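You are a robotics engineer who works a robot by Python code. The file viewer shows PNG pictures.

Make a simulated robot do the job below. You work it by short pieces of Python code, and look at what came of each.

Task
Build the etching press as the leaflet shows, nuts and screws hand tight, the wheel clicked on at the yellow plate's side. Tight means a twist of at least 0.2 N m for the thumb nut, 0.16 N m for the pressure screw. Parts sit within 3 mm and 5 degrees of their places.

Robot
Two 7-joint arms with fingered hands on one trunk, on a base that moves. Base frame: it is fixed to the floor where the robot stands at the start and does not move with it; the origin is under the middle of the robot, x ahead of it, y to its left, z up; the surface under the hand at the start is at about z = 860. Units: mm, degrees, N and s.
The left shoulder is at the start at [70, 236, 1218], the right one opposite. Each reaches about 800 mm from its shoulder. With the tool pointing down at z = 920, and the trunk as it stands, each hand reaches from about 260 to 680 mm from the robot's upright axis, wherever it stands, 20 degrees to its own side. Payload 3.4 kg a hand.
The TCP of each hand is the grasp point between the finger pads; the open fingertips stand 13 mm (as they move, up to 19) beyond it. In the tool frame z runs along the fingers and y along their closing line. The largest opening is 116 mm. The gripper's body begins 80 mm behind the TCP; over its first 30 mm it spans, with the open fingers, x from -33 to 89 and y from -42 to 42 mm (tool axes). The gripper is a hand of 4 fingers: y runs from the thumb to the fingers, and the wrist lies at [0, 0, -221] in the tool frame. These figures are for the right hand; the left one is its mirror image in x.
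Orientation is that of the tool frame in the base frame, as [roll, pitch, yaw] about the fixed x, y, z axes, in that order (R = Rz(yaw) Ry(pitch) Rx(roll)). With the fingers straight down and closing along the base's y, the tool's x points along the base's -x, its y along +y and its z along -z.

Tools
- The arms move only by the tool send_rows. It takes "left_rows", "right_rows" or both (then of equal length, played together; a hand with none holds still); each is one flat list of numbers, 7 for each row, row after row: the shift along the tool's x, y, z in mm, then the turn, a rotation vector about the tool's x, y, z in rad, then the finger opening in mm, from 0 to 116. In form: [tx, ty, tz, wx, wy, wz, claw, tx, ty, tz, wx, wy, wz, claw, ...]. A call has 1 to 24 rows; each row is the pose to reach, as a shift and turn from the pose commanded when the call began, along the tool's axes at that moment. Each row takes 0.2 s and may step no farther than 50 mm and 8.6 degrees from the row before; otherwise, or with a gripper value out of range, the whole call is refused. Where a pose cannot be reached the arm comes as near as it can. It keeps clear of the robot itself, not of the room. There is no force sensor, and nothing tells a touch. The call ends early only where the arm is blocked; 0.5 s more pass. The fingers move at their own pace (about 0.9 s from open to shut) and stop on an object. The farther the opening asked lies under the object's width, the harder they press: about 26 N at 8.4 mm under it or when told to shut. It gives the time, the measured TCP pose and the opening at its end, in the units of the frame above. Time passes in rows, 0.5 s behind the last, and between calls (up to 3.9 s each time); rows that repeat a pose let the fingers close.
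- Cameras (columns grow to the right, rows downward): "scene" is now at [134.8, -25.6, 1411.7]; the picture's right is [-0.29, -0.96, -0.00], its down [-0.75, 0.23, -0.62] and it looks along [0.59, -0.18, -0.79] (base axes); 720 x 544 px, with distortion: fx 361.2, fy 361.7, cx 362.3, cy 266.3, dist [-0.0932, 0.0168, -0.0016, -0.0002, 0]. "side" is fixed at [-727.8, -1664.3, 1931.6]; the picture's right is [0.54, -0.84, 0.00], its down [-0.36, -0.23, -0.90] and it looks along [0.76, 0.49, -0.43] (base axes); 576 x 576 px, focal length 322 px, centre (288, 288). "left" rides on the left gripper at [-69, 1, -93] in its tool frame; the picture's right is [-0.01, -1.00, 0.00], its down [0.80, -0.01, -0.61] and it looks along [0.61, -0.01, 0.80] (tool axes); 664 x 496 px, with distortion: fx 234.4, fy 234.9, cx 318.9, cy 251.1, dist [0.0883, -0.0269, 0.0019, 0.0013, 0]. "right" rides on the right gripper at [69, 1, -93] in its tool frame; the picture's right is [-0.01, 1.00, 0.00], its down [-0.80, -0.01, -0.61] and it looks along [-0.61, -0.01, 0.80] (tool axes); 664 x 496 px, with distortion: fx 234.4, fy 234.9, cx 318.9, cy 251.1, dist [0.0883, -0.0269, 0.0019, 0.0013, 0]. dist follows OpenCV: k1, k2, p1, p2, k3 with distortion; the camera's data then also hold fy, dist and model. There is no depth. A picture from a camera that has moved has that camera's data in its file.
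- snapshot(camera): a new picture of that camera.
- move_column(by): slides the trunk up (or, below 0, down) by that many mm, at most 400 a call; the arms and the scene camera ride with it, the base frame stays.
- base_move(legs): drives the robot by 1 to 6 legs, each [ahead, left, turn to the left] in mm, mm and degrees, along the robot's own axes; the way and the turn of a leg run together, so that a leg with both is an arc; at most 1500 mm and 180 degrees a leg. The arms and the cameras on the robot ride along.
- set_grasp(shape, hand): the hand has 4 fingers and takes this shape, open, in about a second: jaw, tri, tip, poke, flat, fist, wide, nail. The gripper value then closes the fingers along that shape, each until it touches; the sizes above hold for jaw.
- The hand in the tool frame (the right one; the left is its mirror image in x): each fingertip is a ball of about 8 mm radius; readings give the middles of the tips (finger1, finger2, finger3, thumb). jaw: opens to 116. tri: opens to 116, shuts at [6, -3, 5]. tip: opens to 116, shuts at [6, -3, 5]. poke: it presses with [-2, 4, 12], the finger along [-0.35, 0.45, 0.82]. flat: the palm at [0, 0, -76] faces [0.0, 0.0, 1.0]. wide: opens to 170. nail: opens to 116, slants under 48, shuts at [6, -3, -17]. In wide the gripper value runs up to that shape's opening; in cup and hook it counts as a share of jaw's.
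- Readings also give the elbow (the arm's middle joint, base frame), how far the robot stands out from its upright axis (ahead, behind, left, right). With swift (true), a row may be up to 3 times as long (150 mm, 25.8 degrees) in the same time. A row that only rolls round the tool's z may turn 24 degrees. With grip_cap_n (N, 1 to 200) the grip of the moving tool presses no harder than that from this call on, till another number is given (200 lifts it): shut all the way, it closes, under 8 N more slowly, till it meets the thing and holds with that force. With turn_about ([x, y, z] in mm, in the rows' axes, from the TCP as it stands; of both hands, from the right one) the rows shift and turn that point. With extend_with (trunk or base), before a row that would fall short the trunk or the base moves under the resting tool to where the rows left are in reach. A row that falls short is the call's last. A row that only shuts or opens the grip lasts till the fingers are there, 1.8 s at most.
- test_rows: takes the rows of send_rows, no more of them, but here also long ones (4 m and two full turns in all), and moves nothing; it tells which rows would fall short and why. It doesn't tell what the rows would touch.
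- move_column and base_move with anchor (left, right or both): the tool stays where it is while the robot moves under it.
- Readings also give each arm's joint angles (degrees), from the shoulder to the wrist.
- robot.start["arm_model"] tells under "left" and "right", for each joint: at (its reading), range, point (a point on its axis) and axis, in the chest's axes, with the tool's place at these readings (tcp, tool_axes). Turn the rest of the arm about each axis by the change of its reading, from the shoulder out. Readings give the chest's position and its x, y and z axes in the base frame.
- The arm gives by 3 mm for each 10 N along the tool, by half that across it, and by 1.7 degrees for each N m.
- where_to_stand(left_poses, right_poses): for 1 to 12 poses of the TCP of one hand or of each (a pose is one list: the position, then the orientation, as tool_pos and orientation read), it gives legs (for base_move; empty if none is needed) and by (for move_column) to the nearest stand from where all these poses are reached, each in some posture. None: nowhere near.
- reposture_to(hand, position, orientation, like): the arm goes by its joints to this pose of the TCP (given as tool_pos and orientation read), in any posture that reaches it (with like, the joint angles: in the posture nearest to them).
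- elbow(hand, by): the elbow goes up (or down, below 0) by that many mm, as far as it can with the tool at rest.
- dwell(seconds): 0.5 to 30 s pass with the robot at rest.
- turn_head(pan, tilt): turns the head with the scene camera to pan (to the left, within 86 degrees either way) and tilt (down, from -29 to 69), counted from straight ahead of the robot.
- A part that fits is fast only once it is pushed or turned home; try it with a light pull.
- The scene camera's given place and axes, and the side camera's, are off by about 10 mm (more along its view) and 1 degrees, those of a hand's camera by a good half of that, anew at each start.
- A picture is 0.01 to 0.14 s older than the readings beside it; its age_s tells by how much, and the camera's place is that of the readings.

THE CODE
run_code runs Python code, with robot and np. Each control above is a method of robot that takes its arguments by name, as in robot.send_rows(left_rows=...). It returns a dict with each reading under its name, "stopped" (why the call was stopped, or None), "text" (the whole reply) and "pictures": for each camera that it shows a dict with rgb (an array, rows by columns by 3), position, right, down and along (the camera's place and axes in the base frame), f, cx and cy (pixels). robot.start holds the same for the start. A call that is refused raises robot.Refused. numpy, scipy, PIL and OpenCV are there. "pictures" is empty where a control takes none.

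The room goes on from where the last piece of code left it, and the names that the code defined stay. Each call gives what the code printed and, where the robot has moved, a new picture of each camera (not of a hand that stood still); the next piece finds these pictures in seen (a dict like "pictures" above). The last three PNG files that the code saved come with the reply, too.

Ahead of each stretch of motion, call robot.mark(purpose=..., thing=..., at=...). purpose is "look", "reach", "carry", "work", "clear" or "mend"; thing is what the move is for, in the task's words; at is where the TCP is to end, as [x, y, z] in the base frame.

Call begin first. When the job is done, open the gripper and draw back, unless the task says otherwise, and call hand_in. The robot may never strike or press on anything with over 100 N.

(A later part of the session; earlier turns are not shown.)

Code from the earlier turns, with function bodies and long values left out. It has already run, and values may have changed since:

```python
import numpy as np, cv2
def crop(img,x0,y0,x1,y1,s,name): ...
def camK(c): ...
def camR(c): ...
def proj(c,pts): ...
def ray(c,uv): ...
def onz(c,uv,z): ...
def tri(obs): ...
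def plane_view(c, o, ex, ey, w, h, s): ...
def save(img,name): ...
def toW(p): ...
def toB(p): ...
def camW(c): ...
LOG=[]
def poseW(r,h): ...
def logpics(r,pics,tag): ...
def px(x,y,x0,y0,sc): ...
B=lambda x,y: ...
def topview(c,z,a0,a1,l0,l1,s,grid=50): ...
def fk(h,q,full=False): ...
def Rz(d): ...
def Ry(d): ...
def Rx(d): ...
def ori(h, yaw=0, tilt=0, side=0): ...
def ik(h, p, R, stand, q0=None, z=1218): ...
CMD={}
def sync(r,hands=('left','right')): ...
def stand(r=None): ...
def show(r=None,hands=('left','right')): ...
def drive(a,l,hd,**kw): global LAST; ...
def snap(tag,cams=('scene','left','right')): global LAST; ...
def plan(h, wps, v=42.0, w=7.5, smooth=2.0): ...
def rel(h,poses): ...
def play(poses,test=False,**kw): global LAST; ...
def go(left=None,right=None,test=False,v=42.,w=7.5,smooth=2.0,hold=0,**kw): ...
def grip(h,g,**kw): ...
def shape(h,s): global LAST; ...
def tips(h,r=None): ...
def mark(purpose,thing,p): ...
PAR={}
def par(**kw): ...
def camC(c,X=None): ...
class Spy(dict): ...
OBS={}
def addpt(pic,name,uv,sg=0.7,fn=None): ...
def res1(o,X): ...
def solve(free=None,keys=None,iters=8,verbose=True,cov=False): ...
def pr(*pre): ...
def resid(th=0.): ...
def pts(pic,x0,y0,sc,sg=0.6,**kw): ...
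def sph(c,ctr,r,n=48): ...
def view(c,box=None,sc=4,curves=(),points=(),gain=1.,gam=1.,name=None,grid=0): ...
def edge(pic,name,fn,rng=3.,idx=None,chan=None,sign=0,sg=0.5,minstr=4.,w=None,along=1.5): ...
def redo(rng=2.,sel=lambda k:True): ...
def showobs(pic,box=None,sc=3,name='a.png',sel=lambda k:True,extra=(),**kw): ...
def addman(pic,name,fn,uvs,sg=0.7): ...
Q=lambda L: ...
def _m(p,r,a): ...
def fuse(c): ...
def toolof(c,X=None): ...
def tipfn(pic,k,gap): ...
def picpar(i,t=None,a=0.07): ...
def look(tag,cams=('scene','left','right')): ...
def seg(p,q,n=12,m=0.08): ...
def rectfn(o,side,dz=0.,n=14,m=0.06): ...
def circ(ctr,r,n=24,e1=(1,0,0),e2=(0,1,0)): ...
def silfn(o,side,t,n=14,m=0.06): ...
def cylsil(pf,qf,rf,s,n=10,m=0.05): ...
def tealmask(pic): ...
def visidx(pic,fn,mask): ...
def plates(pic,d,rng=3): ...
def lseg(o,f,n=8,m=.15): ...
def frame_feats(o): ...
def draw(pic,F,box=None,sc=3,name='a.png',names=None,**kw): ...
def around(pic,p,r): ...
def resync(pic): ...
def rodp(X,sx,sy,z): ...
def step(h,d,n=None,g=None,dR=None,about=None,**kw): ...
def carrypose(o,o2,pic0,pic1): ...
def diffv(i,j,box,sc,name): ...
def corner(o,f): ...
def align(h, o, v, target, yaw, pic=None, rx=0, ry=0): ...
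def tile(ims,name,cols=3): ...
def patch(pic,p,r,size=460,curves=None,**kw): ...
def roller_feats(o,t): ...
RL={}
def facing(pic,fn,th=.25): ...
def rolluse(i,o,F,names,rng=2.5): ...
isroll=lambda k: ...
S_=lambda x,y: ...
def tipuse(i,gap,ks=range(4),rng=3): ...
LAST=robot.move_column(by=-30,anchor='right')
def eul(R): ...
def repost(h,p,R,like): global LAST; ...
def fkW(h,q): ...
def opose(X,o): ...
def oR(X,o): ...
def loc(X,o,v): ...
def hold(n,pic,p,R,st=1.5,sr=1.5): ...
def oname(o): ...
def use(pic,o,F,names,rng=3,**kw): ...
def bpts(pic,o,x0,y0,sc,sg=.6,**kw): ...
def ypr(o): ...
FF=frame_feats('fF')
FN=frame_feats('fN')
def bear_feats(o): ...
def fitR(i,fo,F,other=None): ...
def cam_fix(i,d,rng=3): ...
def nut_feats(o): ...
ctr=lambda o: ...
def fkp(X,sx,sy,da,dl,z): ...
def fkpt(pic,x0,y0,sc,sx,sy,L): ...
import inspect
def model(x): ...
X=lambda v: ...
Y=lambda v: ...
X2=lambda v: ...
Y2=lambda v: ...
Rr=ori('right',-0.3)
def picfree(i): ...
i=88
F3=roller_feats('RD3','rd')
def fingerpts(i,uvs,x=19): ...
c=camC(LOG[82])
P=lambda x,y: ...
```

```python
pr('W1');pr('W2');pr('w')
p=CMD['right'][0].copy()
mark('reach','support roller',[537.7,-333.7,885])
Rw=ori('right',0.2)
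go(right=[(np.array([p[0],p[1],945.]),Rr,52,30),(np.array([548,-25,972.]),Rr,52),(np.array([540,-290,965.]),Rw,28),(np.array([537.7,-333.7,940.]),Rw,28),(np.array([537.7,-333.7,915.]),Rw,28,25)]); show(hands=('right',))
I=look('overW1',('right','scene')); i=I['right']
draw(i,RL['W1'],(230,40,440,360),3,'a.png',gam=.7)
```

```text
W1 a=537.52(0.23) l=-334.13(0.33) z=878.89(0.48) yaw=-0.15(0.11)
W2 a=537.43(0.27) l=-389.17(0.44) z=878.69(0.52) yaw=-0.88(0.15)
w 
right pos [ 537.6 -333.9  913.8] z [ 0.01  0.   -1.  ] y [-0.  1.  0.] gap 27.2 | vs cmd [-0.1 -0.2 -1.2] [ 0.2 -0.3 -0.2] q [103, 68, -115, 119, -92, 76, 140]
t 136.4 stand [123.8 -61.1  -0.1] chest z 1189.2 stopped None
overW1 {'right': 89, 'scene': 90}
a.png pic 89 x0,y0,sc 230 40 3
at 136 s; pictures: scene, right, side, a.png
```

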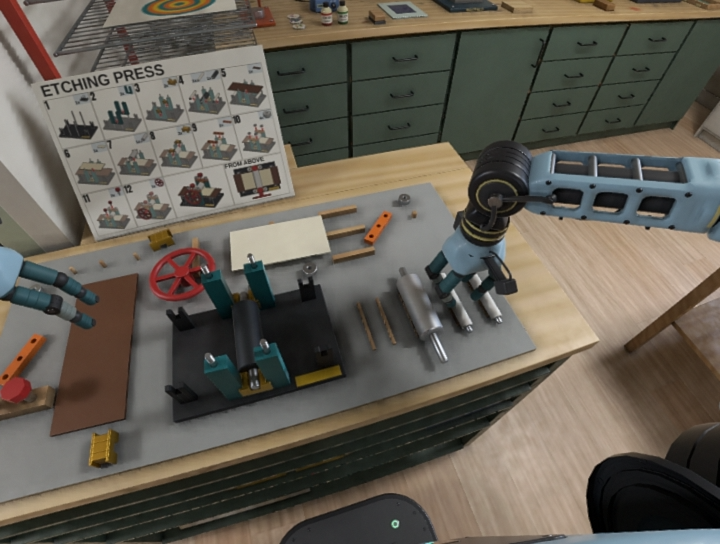

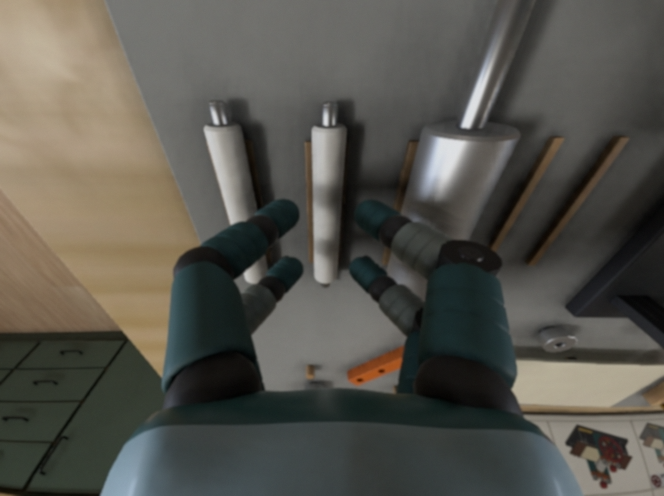

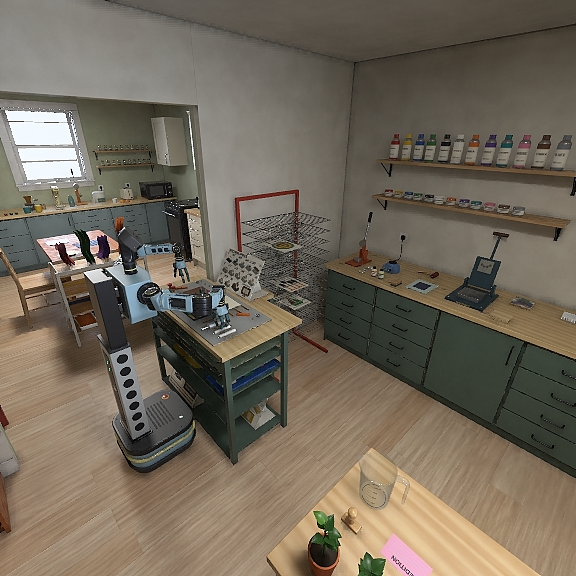

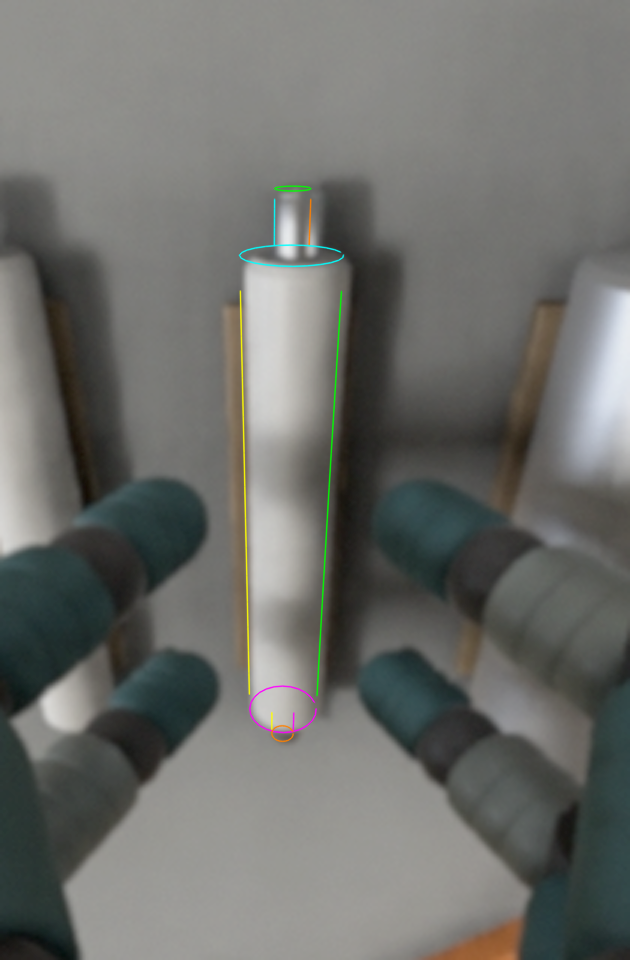

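```python
i=89
print([k for k in PAR if k[-2:]=='_R'])
rolluse(i,'W1',RL['W1'],'bodya bodyb eF'); rolluse(i,'W2',RL['W2'],'bodya bodyb'); rolluse(i,'RS',RL['RS'],'bodyb eN')
solve(free=lambda k:k.startswith(('p89_','W1_','W2_','RS_','rw_'))); pr('W1');pr('W2');pr('RS');pr('rw')
p,R=toolof(LOG[i]); print(p, tips('right'))
tgt=np.array([PAR['W1_a'],PAR['W1_l'],885.0]); d=tgt-p; print(d)
go(right=[(CMD['right'][0]+d,Rw,28,18)]); show(hands=('right',)); print(tips('right'))
grip('right',8); show(hands=('right',)); print(tips('right'))
mark('carry','support roller',[549.3,100.8,926])
step('right',[0,0,20],v=15); show(hands=('right',))
I=look('liftW1',('right',)); view(I['right'],(230,40,440,360),3,gam=.7,name='a.png')
```

```text
['rd_R', 'rs_R', 'rw_R', 'nu_R']
rms px 0.627 n 23
W1 a=537.48(0.09) l=-333.94(0.15) z=878.89(0.17) yaw=-0.16(0.08)
W2 a=537.41(0.13) l=-389.18(0.26) z=878.70(0.27) yaw=-0.82(0.13)
RS a=538.24(0.06) l=-268.04(0.08) z=889.75(0.14) yaw=-0.12(0.04)
rw B=107.10(0.16) R=9.01(0.05) r=2.99(0.06) N=62.85(0.14) F=63.04(0.16)
[ 537.24 -334.56  914.18] [[ 519.36 -312.34  909.58]
 [ 556.05 -311.84  910.47]
 [ 556.66 -355.44  909.82]
 [ 518.26 -355.93  908.22]]
[  0.24   0.62 -29.18]
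right pos [ 537.4 -333.4  884.4] z [ 0.01  0.   -1.  ] y [-0.  1.  0.] gap 27.2 | vs cmd [-0.5 -0.3 -1.4] [ 0.2 -0.3 -0.2] q [100, 66, -116, 117, -95, 72, 141]
t 137.6 stand [123.8 -61.1  -0.1] chest z 1189.2 stopped None
[[ 519.14 -311.88  880.18]
 [ 555.84 -311.38  881.07]
 [ 556.44 -354.98  880.42]
 [ 518.05 -355.47  878.82]]
right pos [ 537.3 -333.3  884.3] z [ 0.01  0.01 -1.  ] y [0.   1.   0.01] gap 16.5 | vs cmd [-0.6 -0.2 -1.5] [ 0.3 -0.5 -0.3] q [99, 66, -116, 117, -95, 72, 141]
t 139.0 stand [123.8 -61.1  -0.1] chest z 1189.2 stopped None
[[ 519.05 -319.47  880.41]
 [ 556.65 -320.03  880.74]
 [ 556.71 -347.43  880.6 ]
 [ 518.1  -347.27  880.96]]
right pos [ 537.8 -332.5  903.1] z [ 0.01  0.01 -1.  ] y [0.   1.   0.01] gap 16.5 | vs cmd [-0.1  0.6 -2.7] [ 0.3 -0.3 -0.3] q [101, 67, -114, 118, -93, 75, 140]
t 140.2 stand [123.8 -61.1  -0.1] chest z 1189.2 stopped None
liftW1 {'right': 91}
a.png pic 91 x0,y0,sc 230 40 3
at 140 s; pictures: scene, right, side, a.png
```

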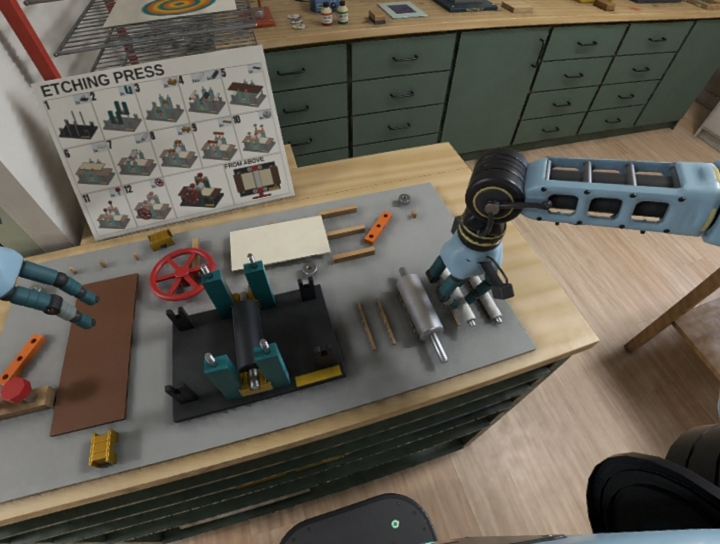

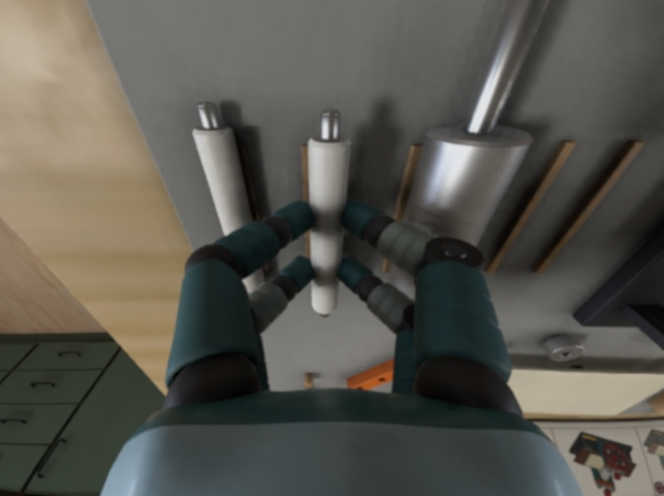

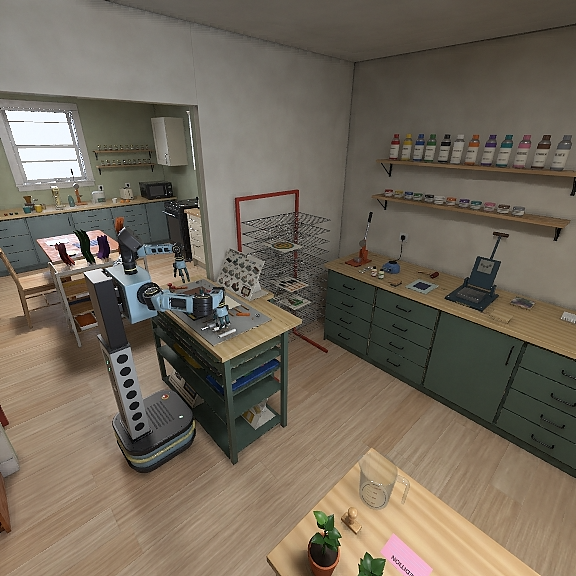

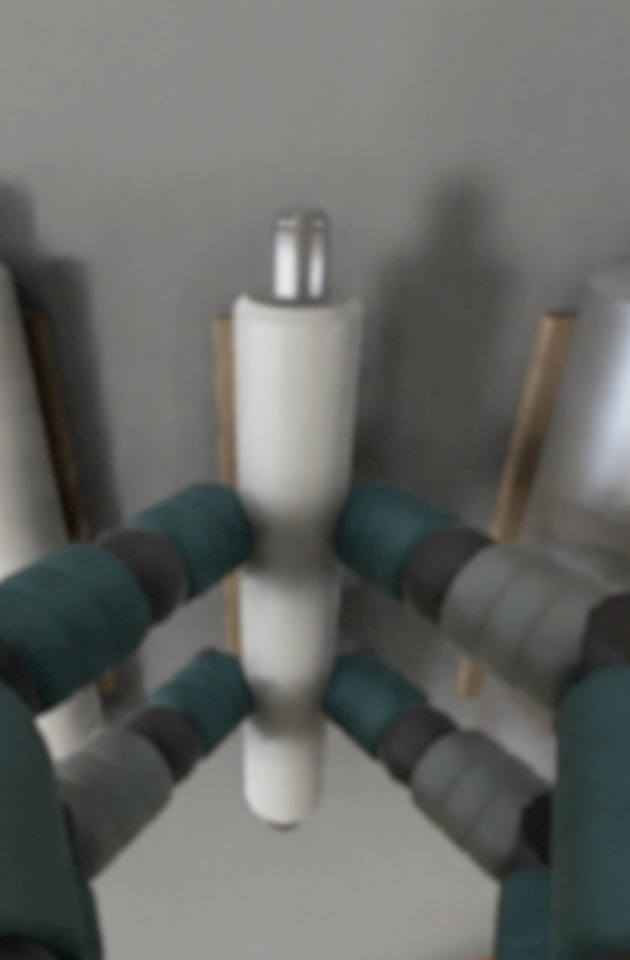

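```python
i=91
p,R=toolof(LOG[i])
hold('g4',i,np.array([PAR['W1_a'],PAR['W1_l']+0.3,p[2]-5.5]),Rz(PAR['W1_yaw']),2,2)
G4=roller_feats(('g4',i),'rw')
for it in range(3):
    rolluse(i,'g4',G4,'bodya bodyb eN eF',3 if it==0 else 2)
    solve(free=lambda k:k.startswith('g4_'),verbose=(it==2))
pr('g4'); print(p,loc(PAR,('g4',i),[0,0,0]),ypr(('g4',i)))
showobs(i,(270,90,400,330),4,'a.png',extra=[G4['tN'](PAR,camC(LOG[i])),G4['tF'](PAR,camC(LOG[i]))])
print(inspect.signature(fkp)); pr('fk')
Rl=ori('right',0)
go(right=[(np.array([545,-250,975.]),Rl,8),(np.array([549,100,975.]),Rl,8),(np.array([549,100,925.]),Rl,8)],test=True)
```

```text
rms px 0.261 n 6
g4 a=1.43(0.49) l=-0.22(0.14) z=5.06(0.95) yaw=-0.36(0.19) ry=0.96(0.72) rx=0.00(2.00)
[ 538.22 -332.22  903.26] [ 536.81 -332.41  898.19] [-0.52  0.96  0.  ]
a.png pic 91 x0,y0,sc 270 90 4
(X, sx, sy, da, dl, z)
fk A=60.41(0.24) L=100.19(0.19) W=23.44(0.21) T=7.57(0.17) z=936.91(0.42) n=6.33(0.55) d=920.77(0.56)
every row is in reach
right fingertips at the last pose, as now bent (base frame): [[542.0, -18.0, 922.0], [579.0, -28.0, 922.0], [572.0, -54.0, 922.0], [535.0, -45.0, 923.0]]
at 140 s; pictures: scene, side, a.png
```

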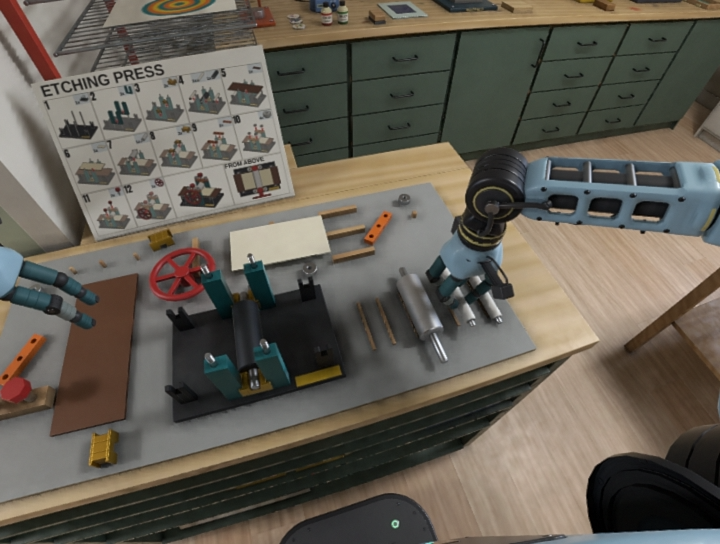

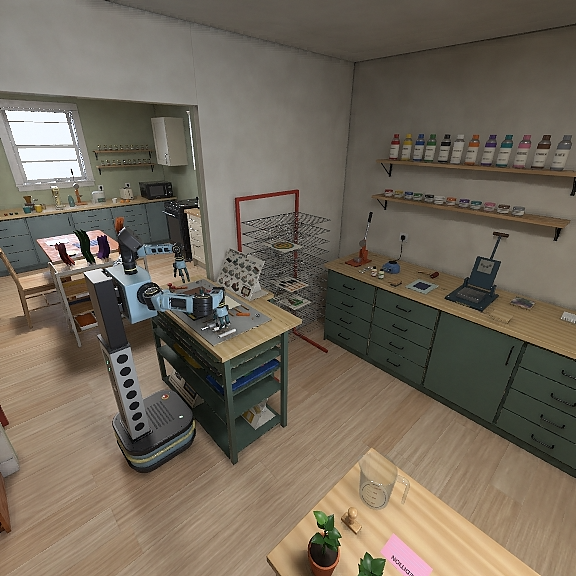

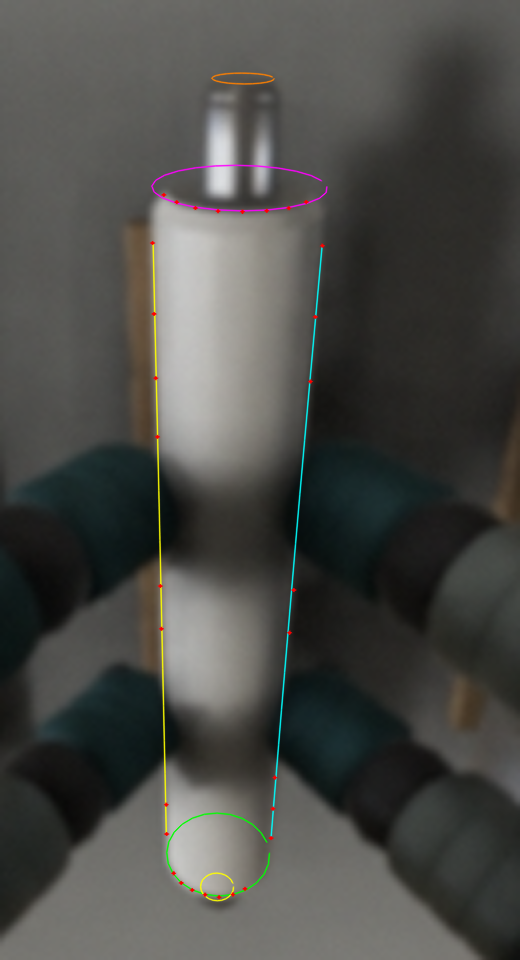

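```python
for k in [k for k in OBS if isinstance(k,tuple) and 'g4.eN' in str(k)]: print(k); del OBS[k]
PAR['g4_a']=0.3; PAR['g4_ry']=0.2; PAR['g4_z']=5.4
fl=(fkp(PAR,1,1,0,0,937)+fkp(PAR,-1,1,0,0,937))/2; fr=(fkp(PAR,1,-1,0,0,937)+fkp(PAR,-1,-1,0,0,937))/2
print(fl,fr,fkp(PAR,1,1,0,0,937),fkp(PAR,-1,1,0,0,937))
Rl=ori('right',0.2)
go(right=[(np.array([540,-320,960.]),Rl,8),(np.array([546,-130,1036.]),Rl,8),(np.array([549.8,70,1038.]),Rl,8),(np.array([549.8,100.8,1005.]),Rl,8),(np.array([549.8,100.8,955.]),Rl,8,28)],v=38); show(hands=('right',))
I=look('hoverW1',('right','scene')); i=I['right']
def forkcurves(sy):
    cs=[]
    for sx in (1,-1):
        T,W,n=PAR['fk_T']/2,PAR['fk_W']/2,4.5
        for s in (1,-1): cs.append(np.array([fkp(PAR,sx,sy,da,s*dl,PAR['fk_z']) for da,dl in [(-T,n),(T,n),(T,W),(-T,W),(-T,n)]]))
    return cs
view(i,(230,40,440,360),3,curves=forkcurves(1),gam=.6,name='a.png')
```

```text
(91, 'g4.eN')
[549.42 100.8  937.  ] [548.76 -99.57 937.  ] [609.83 100.6  937.  ] [489.01 101.   937.  ]
right pos [549.7 100.2 956.8] z [ 0.01  0.   -1.  ] y [0. 1. 0.] gap 16.8 | vs cmd [-0.1 -0.6  1.8] [ 0.2 -0.3 -0.4] q [100, -18, -104, 60, -74, 80, 166]
t 145.0 stand [123.8 -61.1  -0.1] chest z 1188.5 stopped None
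hoverW1 {'right': 92, 'scene': 93}
a.png pic 92 x0,y0,sc 230 40 3
at 145 s; pictures: scene, right, side, a.png
```

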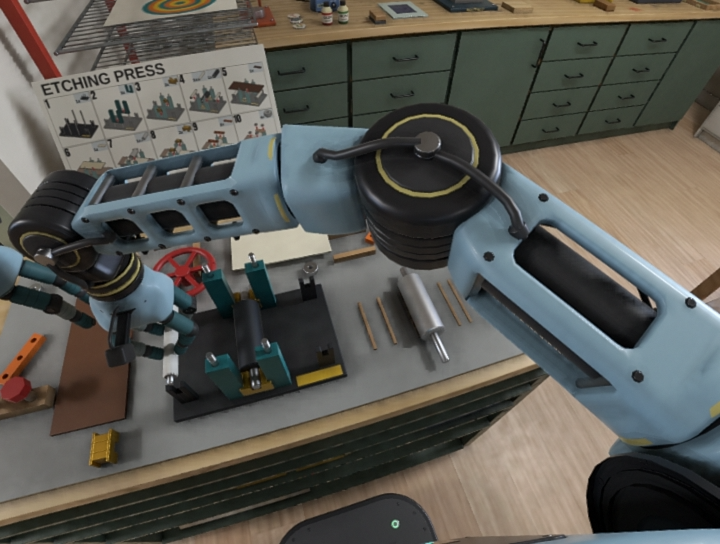

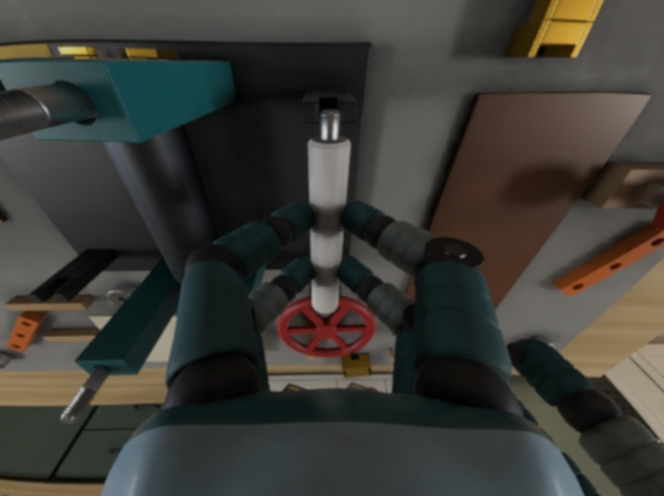

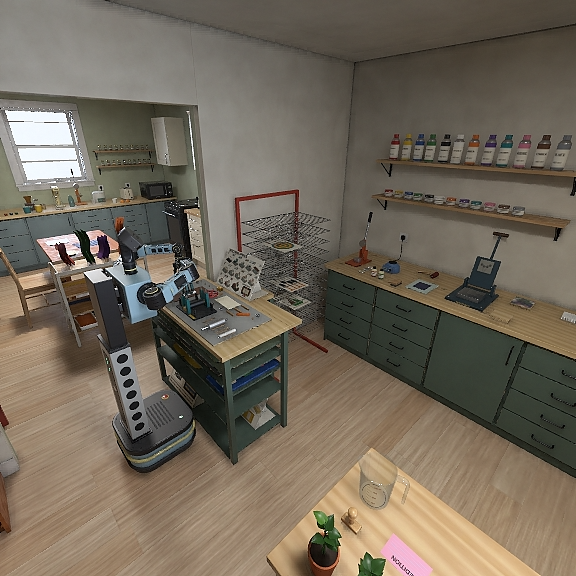

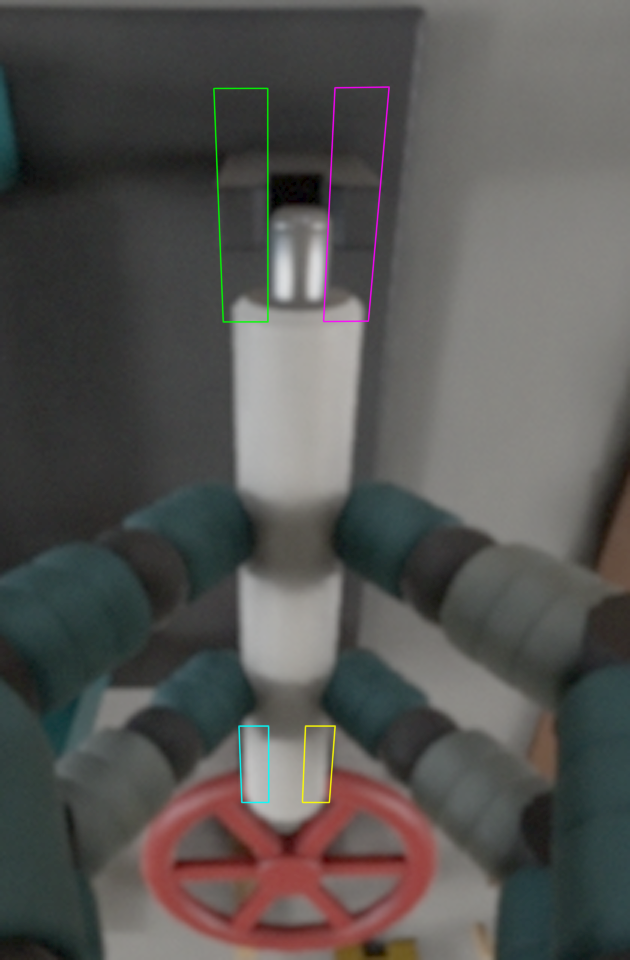

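```python
i=92
def forkcurves(sy):
    cs=[]
    for sx in (1,-1):
        W,n=PAR['fk_W']/2,4.5
        for s in (1,-1): cs.append(np.array([fkp(PAR,sx,sy,da,s*dl,PAR['fk_z']) for da,dl in [(-1,n),(1,n),(1,W),(-1,W),(-1,n)]]))
    return cs
use(i,'fN',FN,'topNL topFL topOL vOFL',3); use(i,'fF',FF,'topFL topOL topNL vONL',3); plates(i,dict(base='L'))
solve(free=picfree(i)); print(toolof(LOG[i])[0], loc(PAR,('g4',i),[-60,0,0]),loc(PAR,('g4',i),[60,0,0]))
tile([view(i,(290,80,375,160),7,gam=.5),view(i,(290,80,375,160),7,curves=forkcurves(1),gam=.5)],'a.png',2)
showobs(i,(0,30,400,430),2.5,'b.png',gam=.7)
```

```text
rms px 0.973 n 6
[550.46 100.54 957.19] [490.19 101.02 951.98] [610.18  99.67 951.58]
b.png pic 92 x0,y0,sc 0 30 2.5
at 145 s; pictures: a.png, b.png
```

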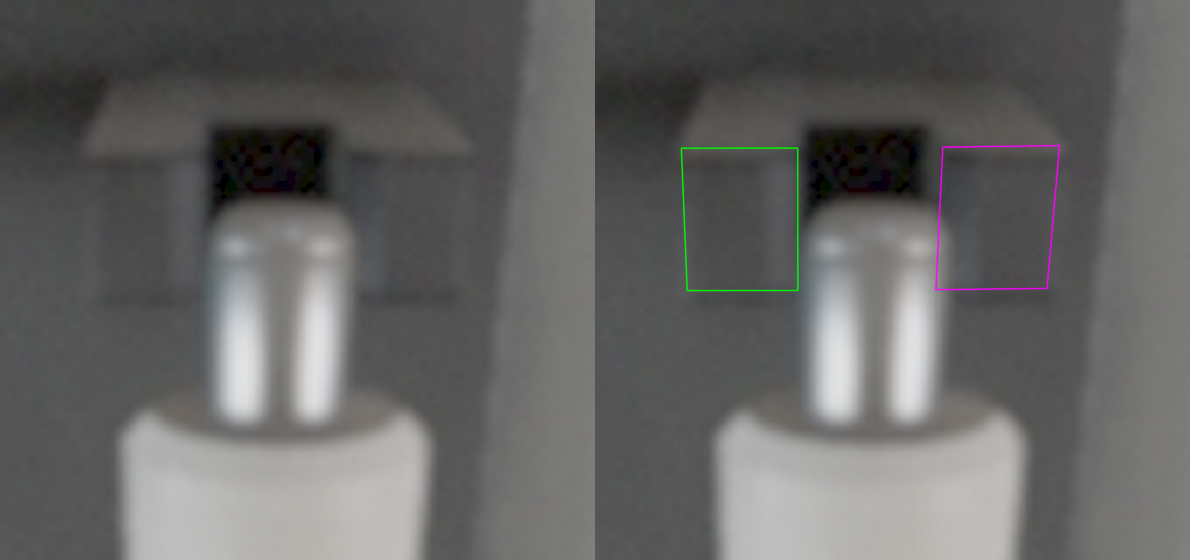

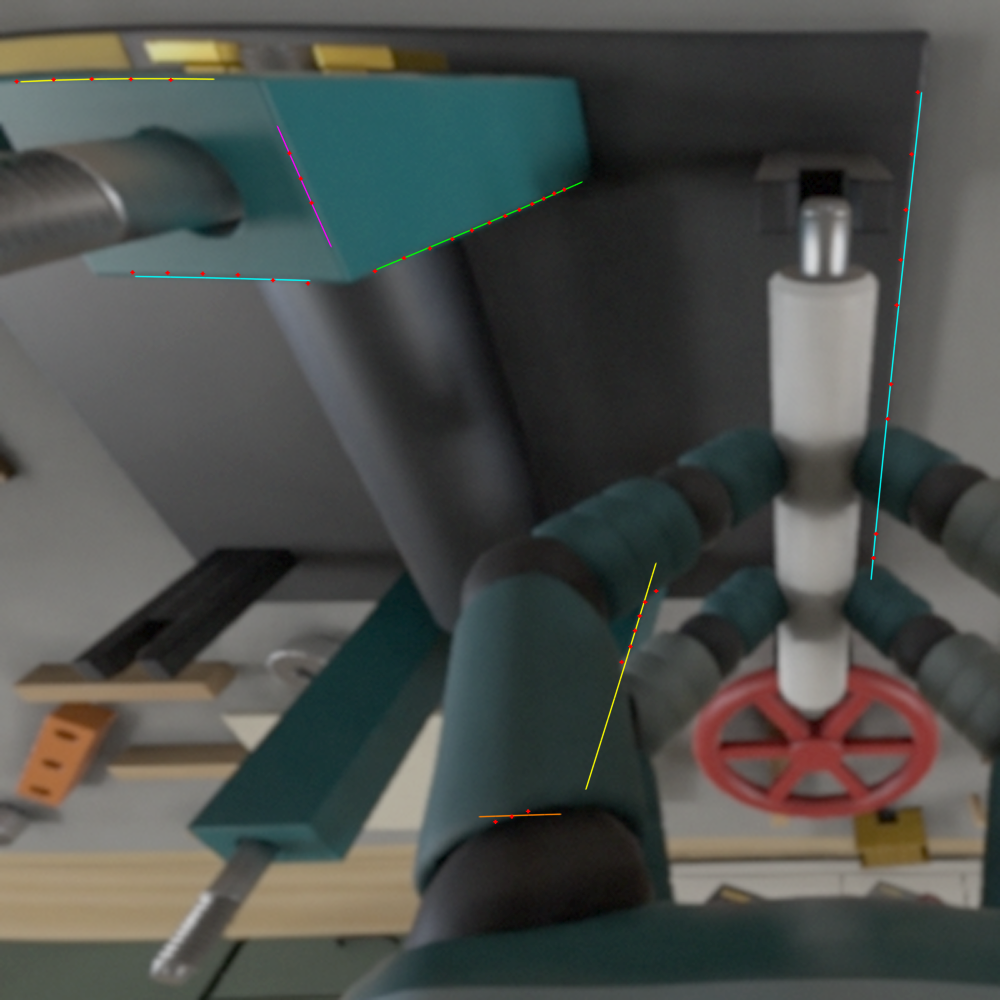

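```python
for k in [k for k in OBS if k[0]==92 and k[1].startswith('fF')]: del OBS[k]
solve(free=picfree(92),verbose=False); p0=toolof(LOG[92])[0]; print(p0)
c=camC(LOG[92]); 
for z in (921,919,917,915): print(z,onz(c,px(270,125,290,80,7),z),onz(c,px(280,152,290,80,7),937))
Rl=ori('right',0.6)
p=CMD['right'][0]+[-0.5,0.4,0]
go(right=[(np.array([p[0],p[1],947.]),Rl,8,12),(np.array([p[0],p[1],927.]),Rl,8,7)]); show(hands=('right',))
I=look('inW1',('right',)); i=I['right']
tile([view(92,(270,80,400,330),4,gam=.6),view(i,(270,80,400,330),4,gam=.6)],'a.png',2)
```

```text
[550.46 100.62 957.33]
921 [[485.63 101.28 921.  ]] [[485.48 101.42 937.  ]]
919 [[485.82 101.35 919.  ]] [[485.48 101.42 937.  ]]
917 [[486.01 101.41 917.  ]] [[485.48 101.42 937.  ]]
915 [[486.2  101.48 915.  ]] [[485.48 101.42 937.  ]]
right pos [549.1 101.4 929.5] z [ 0.01  0.   -1.  ] y [-0.01  1.    0.  ] gap 16.8 | vs cmd [-0.2  0.2  2.5] [ 0.1 -0.4 -0.2] q [97, -19, -106, 59, -75, 77, 165]
t 146.6 stand [123.8 -61.1  -0.1] chest z 1188.4 stopped None
inW1 {'right': 94}
at 147 s; pictures: scene, right, side, a.png
```

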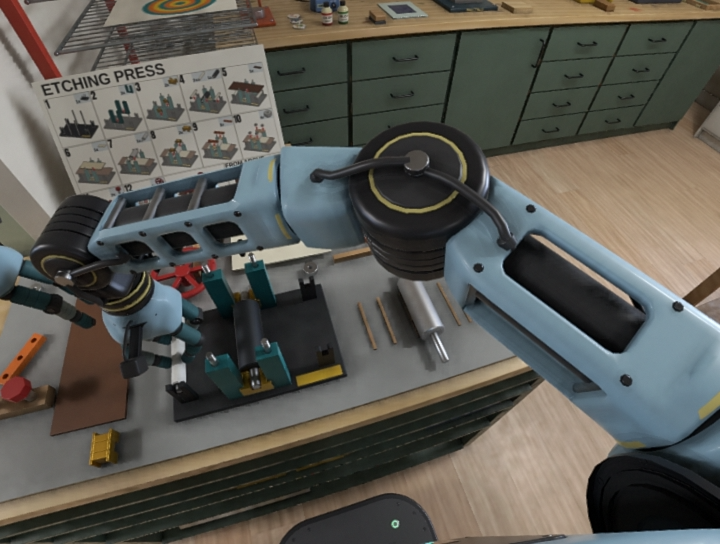

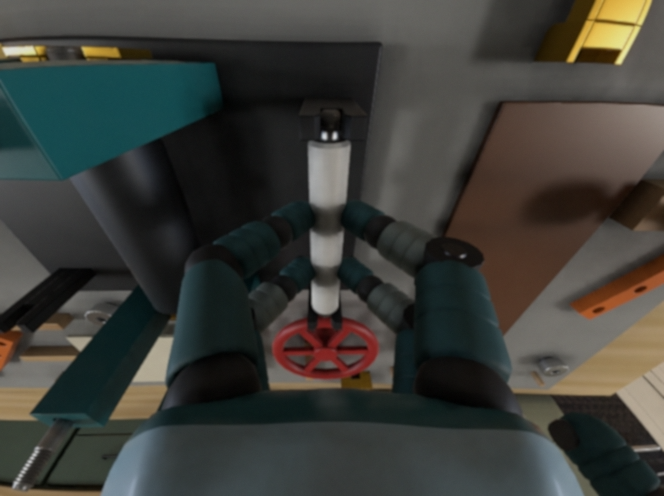

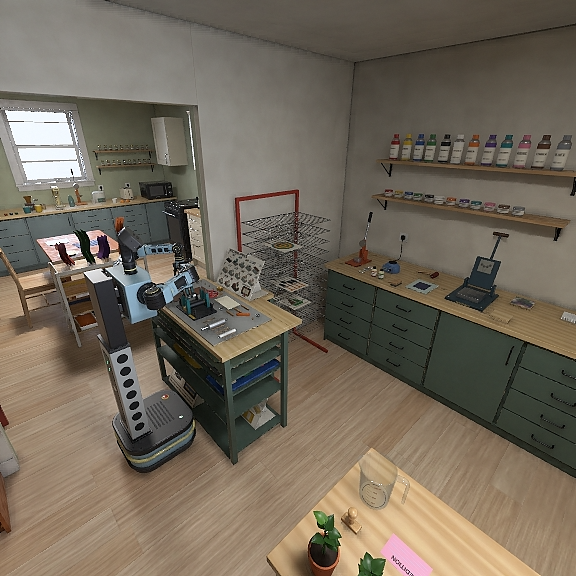

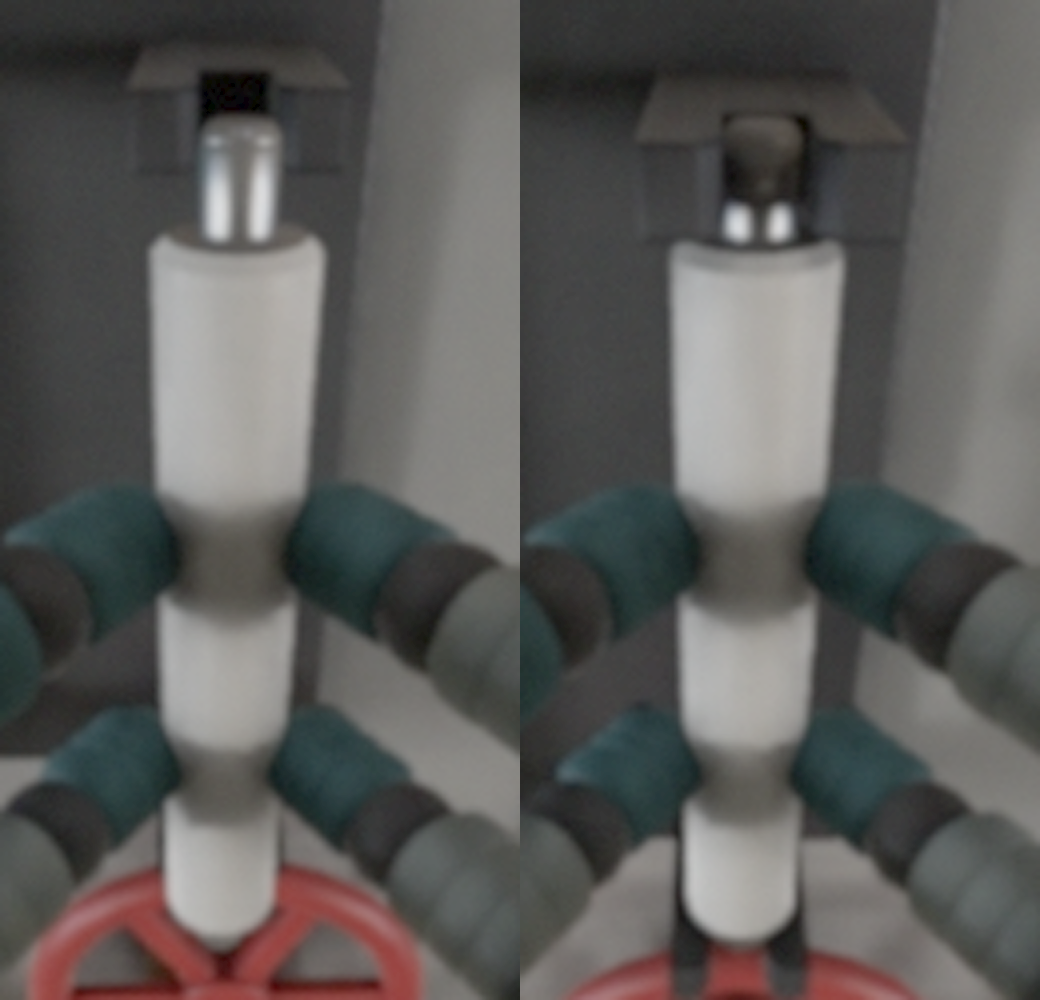

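```python
step('right',[0,0,-2.2],v=5); show(hands=('right',))
mark('clear','support roller',[549,101,965])
grip('right',30); show(hands=('right',))
I=look('relW1',('right',)); i=I['right']
tile([view(94,(270,80,400,330),4,gam=.6),view(i,(270,80,400,330),4,gam=.6)],'a.png',2)
```

```text
right pos [549.1 101.7 929.3] z [ 0.01  0.   -1.  ] y [-0.01  1.    0.  ] gap 16.8 | vs cmd [-0.2  0.5  4.5] [ 0.1 -0.4 -0.3] q [97, -19, -106, 59, -75, 78, 165]
t 147.2 stand [123.8 -61.1  -0.1] chest z 1187.5 stopped None
right pos [549.7 102.2 925.6] z [ 0.01  0.   -1.  ] y [-0.01  1.    0.  ] gap 31.5 | vs cmd [0.4 1.  0.8] [ 0.1 -0.3 -0.2] q [96, -19, -106, 59, -75, 77, 165]
t 148.3 stand [123.7 -61.   -0.1] chest z 1187.8 stopped None
relW1 {'right': 95}
at 148 s; pictures: scene, right, side, a.png
```

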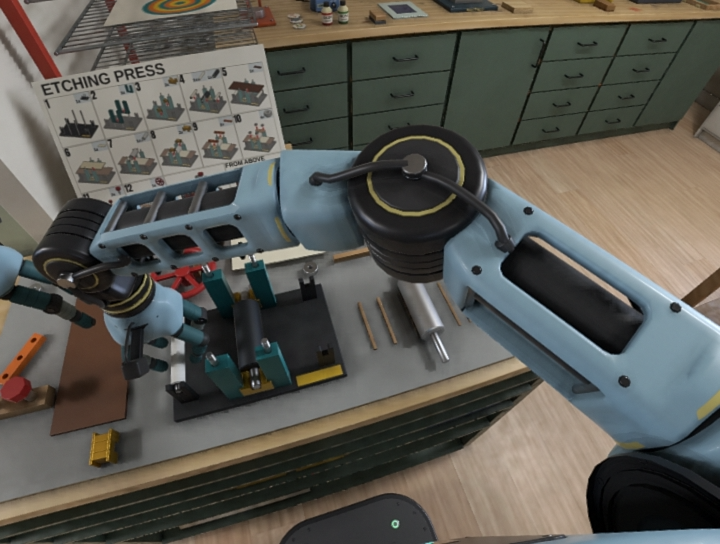

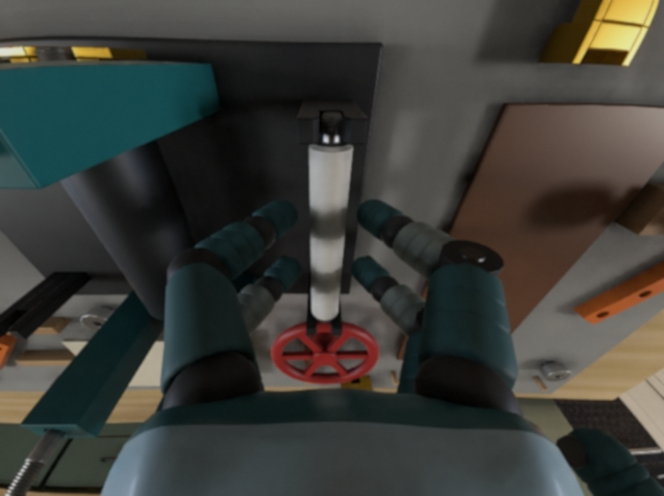

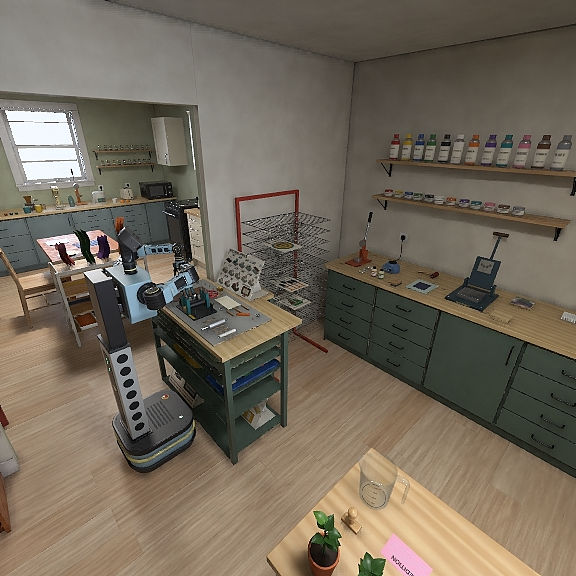

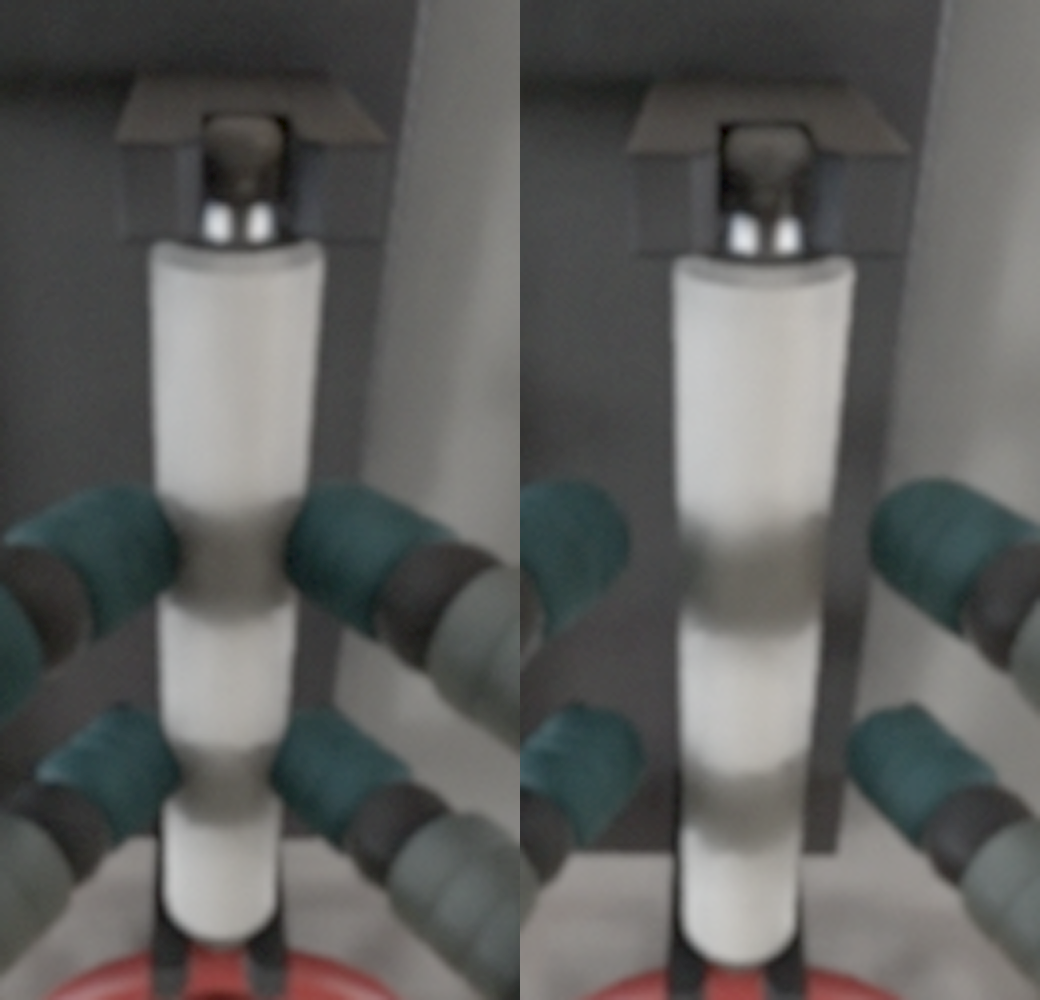

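```python
p=CMD['right'][0].copy()
mark('reach','support roller',[537.4,-389.2,885])
Rw=ori('right',-0.5)
go(right=[(np.array([p[0],p[1],955.]),Rl,30,30),(np.array([549,70,972.]),Rl,30),(np.array([540,-340,965.]),Rw,28),(np.array([537.6,-388.6,940.]),Rw,28),(np.array([537.6,-388.6,905.]),Rw,28,25)]); show(hands=('right',))
I=look('overW2',('right','scene')); i=I['right']
rolluse(i,'W2',RL['W2'],'bodya bodyb eF'); rolluse(i,'RS',RL['RS'],'bodya bodyb eN')
solve(free=lambda k:k.startswith(('p%d_'%i,'W2_'))); pr('W2')
p,R=toolof(LOG[i]); print(p)
draw(i,RL['W2'],(230,40,440,360),3,'a.png',gam=.7)
```

```text
right pos [ 537.9 -388.6  902.8] z [ 0.  0. -1.] y [0.01 1.   0.  ] gap 28.1 | vs cmd [ 0.3 -0.  -2.2] [ 0.2 -0.1 -0.1] q [110, 74, -123, 116, -91, 74, 131]
t 152.9 stand [123.8 -61.1  -0.1] chest z 1187.1 stopped None
overW2 {'right': 96, 'scene': 97}
rms px 0.662 n 10
W2 a=537.34(0.12) l=-389.07(0.16) z=878.80(0.19) yaw=-0.74(0.12)
[ 537.24 -388.92  903.9 ]
a.png pic 96 x0,y0,sc 230 40 3
at 153 s; pictures: scene, right, side, a.png
```

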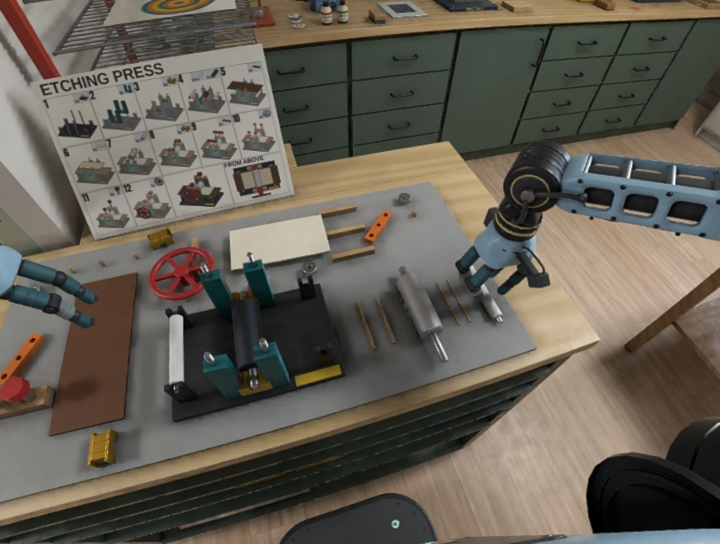

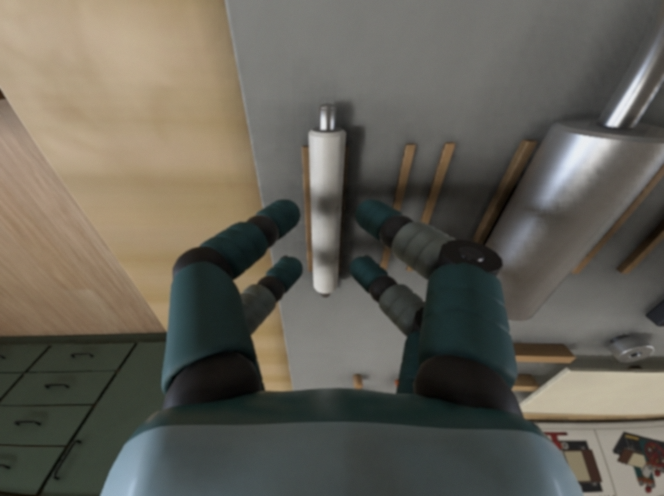

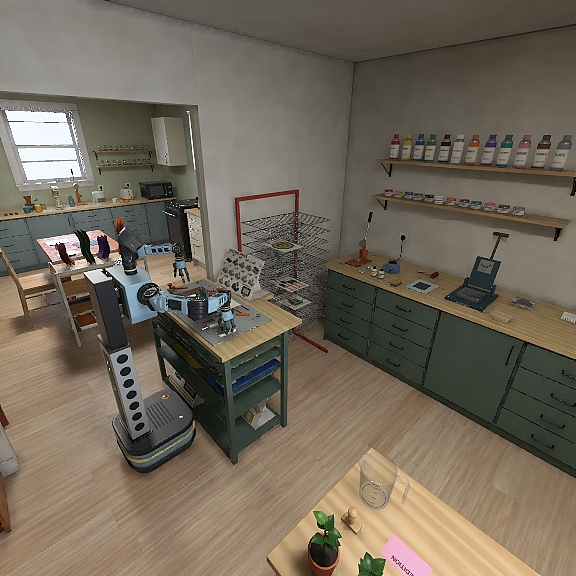

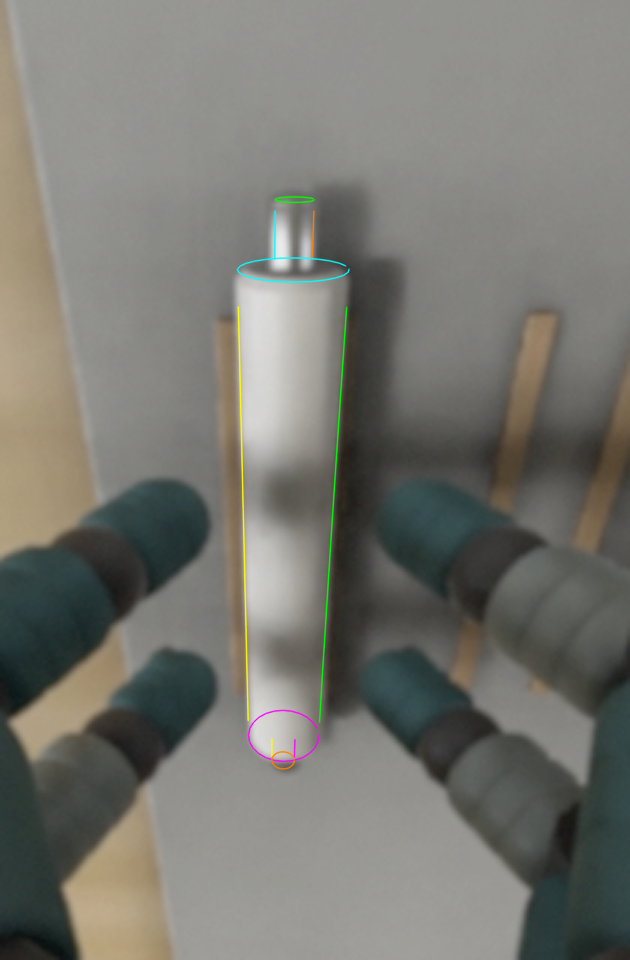

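```python
d=np.array([PAR['W2_a'],PAR['W2_l'],884.6])-p
go(right=[(CMD['right'][0]+d,Rw,28,18)]); grip('right',8); show(hands=('right',))
assert 15<LAST['right_finger_gap']<18.5
mark('carry','support roller',[548.8,-99.6,929])
Rl=ori('right',0.1); q=CMD['right'][0]
go(right=[(q+[0,0,25],Rw,8,22),(np.array([540,-350,950.]),Rl,8),(np.array([549,-125,975.]),Rl,8),(np.array([549.2,-99.6,966.]),Rl,8),(np.array([549.2,-99.6,952.]),Rl,8,20)],v=38); show(hands=('right',))
I=look('hoverW2',('right',)); i=I['right']
use(i,'fN',FN,'topNR topFR topOR vOFR',3); plates(i,dict(base='R',yel='NR'))
solve(free=picfree(i)); p,R=toolof(LOG[i]); print(p)
hold('g5',i,p+[0,0,-5.5],Rz(-0.2),1,1)
G5=roller_feats(('g5',i),'rw')
for it in range(2):
    rolluse(i,'g5',G5,'bodya bodyb eF',2.5); solve(free=lambda k:k.startswith('g5_'),verbose=(it==1))
pr('g5'); print(loc(PAR,('g5',i),[-60,0,0]),loc(PAR,('g5',i),[60,0,0]),fkp(PAR,-1,-1,0,0,937),fkp(PAR,1,-1,0,0,937))
tile([view(i,(290,80,375,160),7,gam=.5),view(i,(290,80,375,160),7,curves=forkcurves(-1),gam=.5)],'a.png',2)
showobs(i,(250,30,664,400),2.5,'b.png',gam=.7)
```

```text
right pos [ 536.6 -388.1  883.3] z [ 0.    0.01 -1.  ] y [0.01 1.   0.01] gap 15.3 | vs cmd [-1.1  0.6 -2.4] [ 0.3 -0.1 -0.1] q [107, 73, -124, 115, -93, 72, 131]
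t 155.5 stand [123.8 -61.1  -0.1] chest z 1187.1 stopped None
right pos [ 549.2 -100.   951.6] z [ 0.01  0.   -1.  ] y [0. 1. 0.] gap 15.3 | vs cmd [ 0.  -0.4 -0.4] [ 0.2 -0.3 -0.2] q [105, 23, -108, 104, -80, 75, 167]
t 159.2 stand [123.8 -61.1  -0.1] chest z 1190.9 stopped None
hoverW2 {'right': 98}
rms px 0.469 n 6
[ 549.61 -100.87  951.3 ]
rms px 0.605 n 6
g5 a=0.28(0.86) l=-0.24(0.14) z=4.76(0.67) yaw=0.20(0.20) ry=0.38(0.76) rx=-0.00(1.00)
[ 489.35 -101.09  946.94] [ 609.35 -101.09  946.13] [488.35 -99.37 937.  ] [609.17 -99.77 937.  ]
b.png pic 98 x0,y0,sc 250 30 2.5
at 159 s; pictures: scene, right, side, a.png, b.png
```

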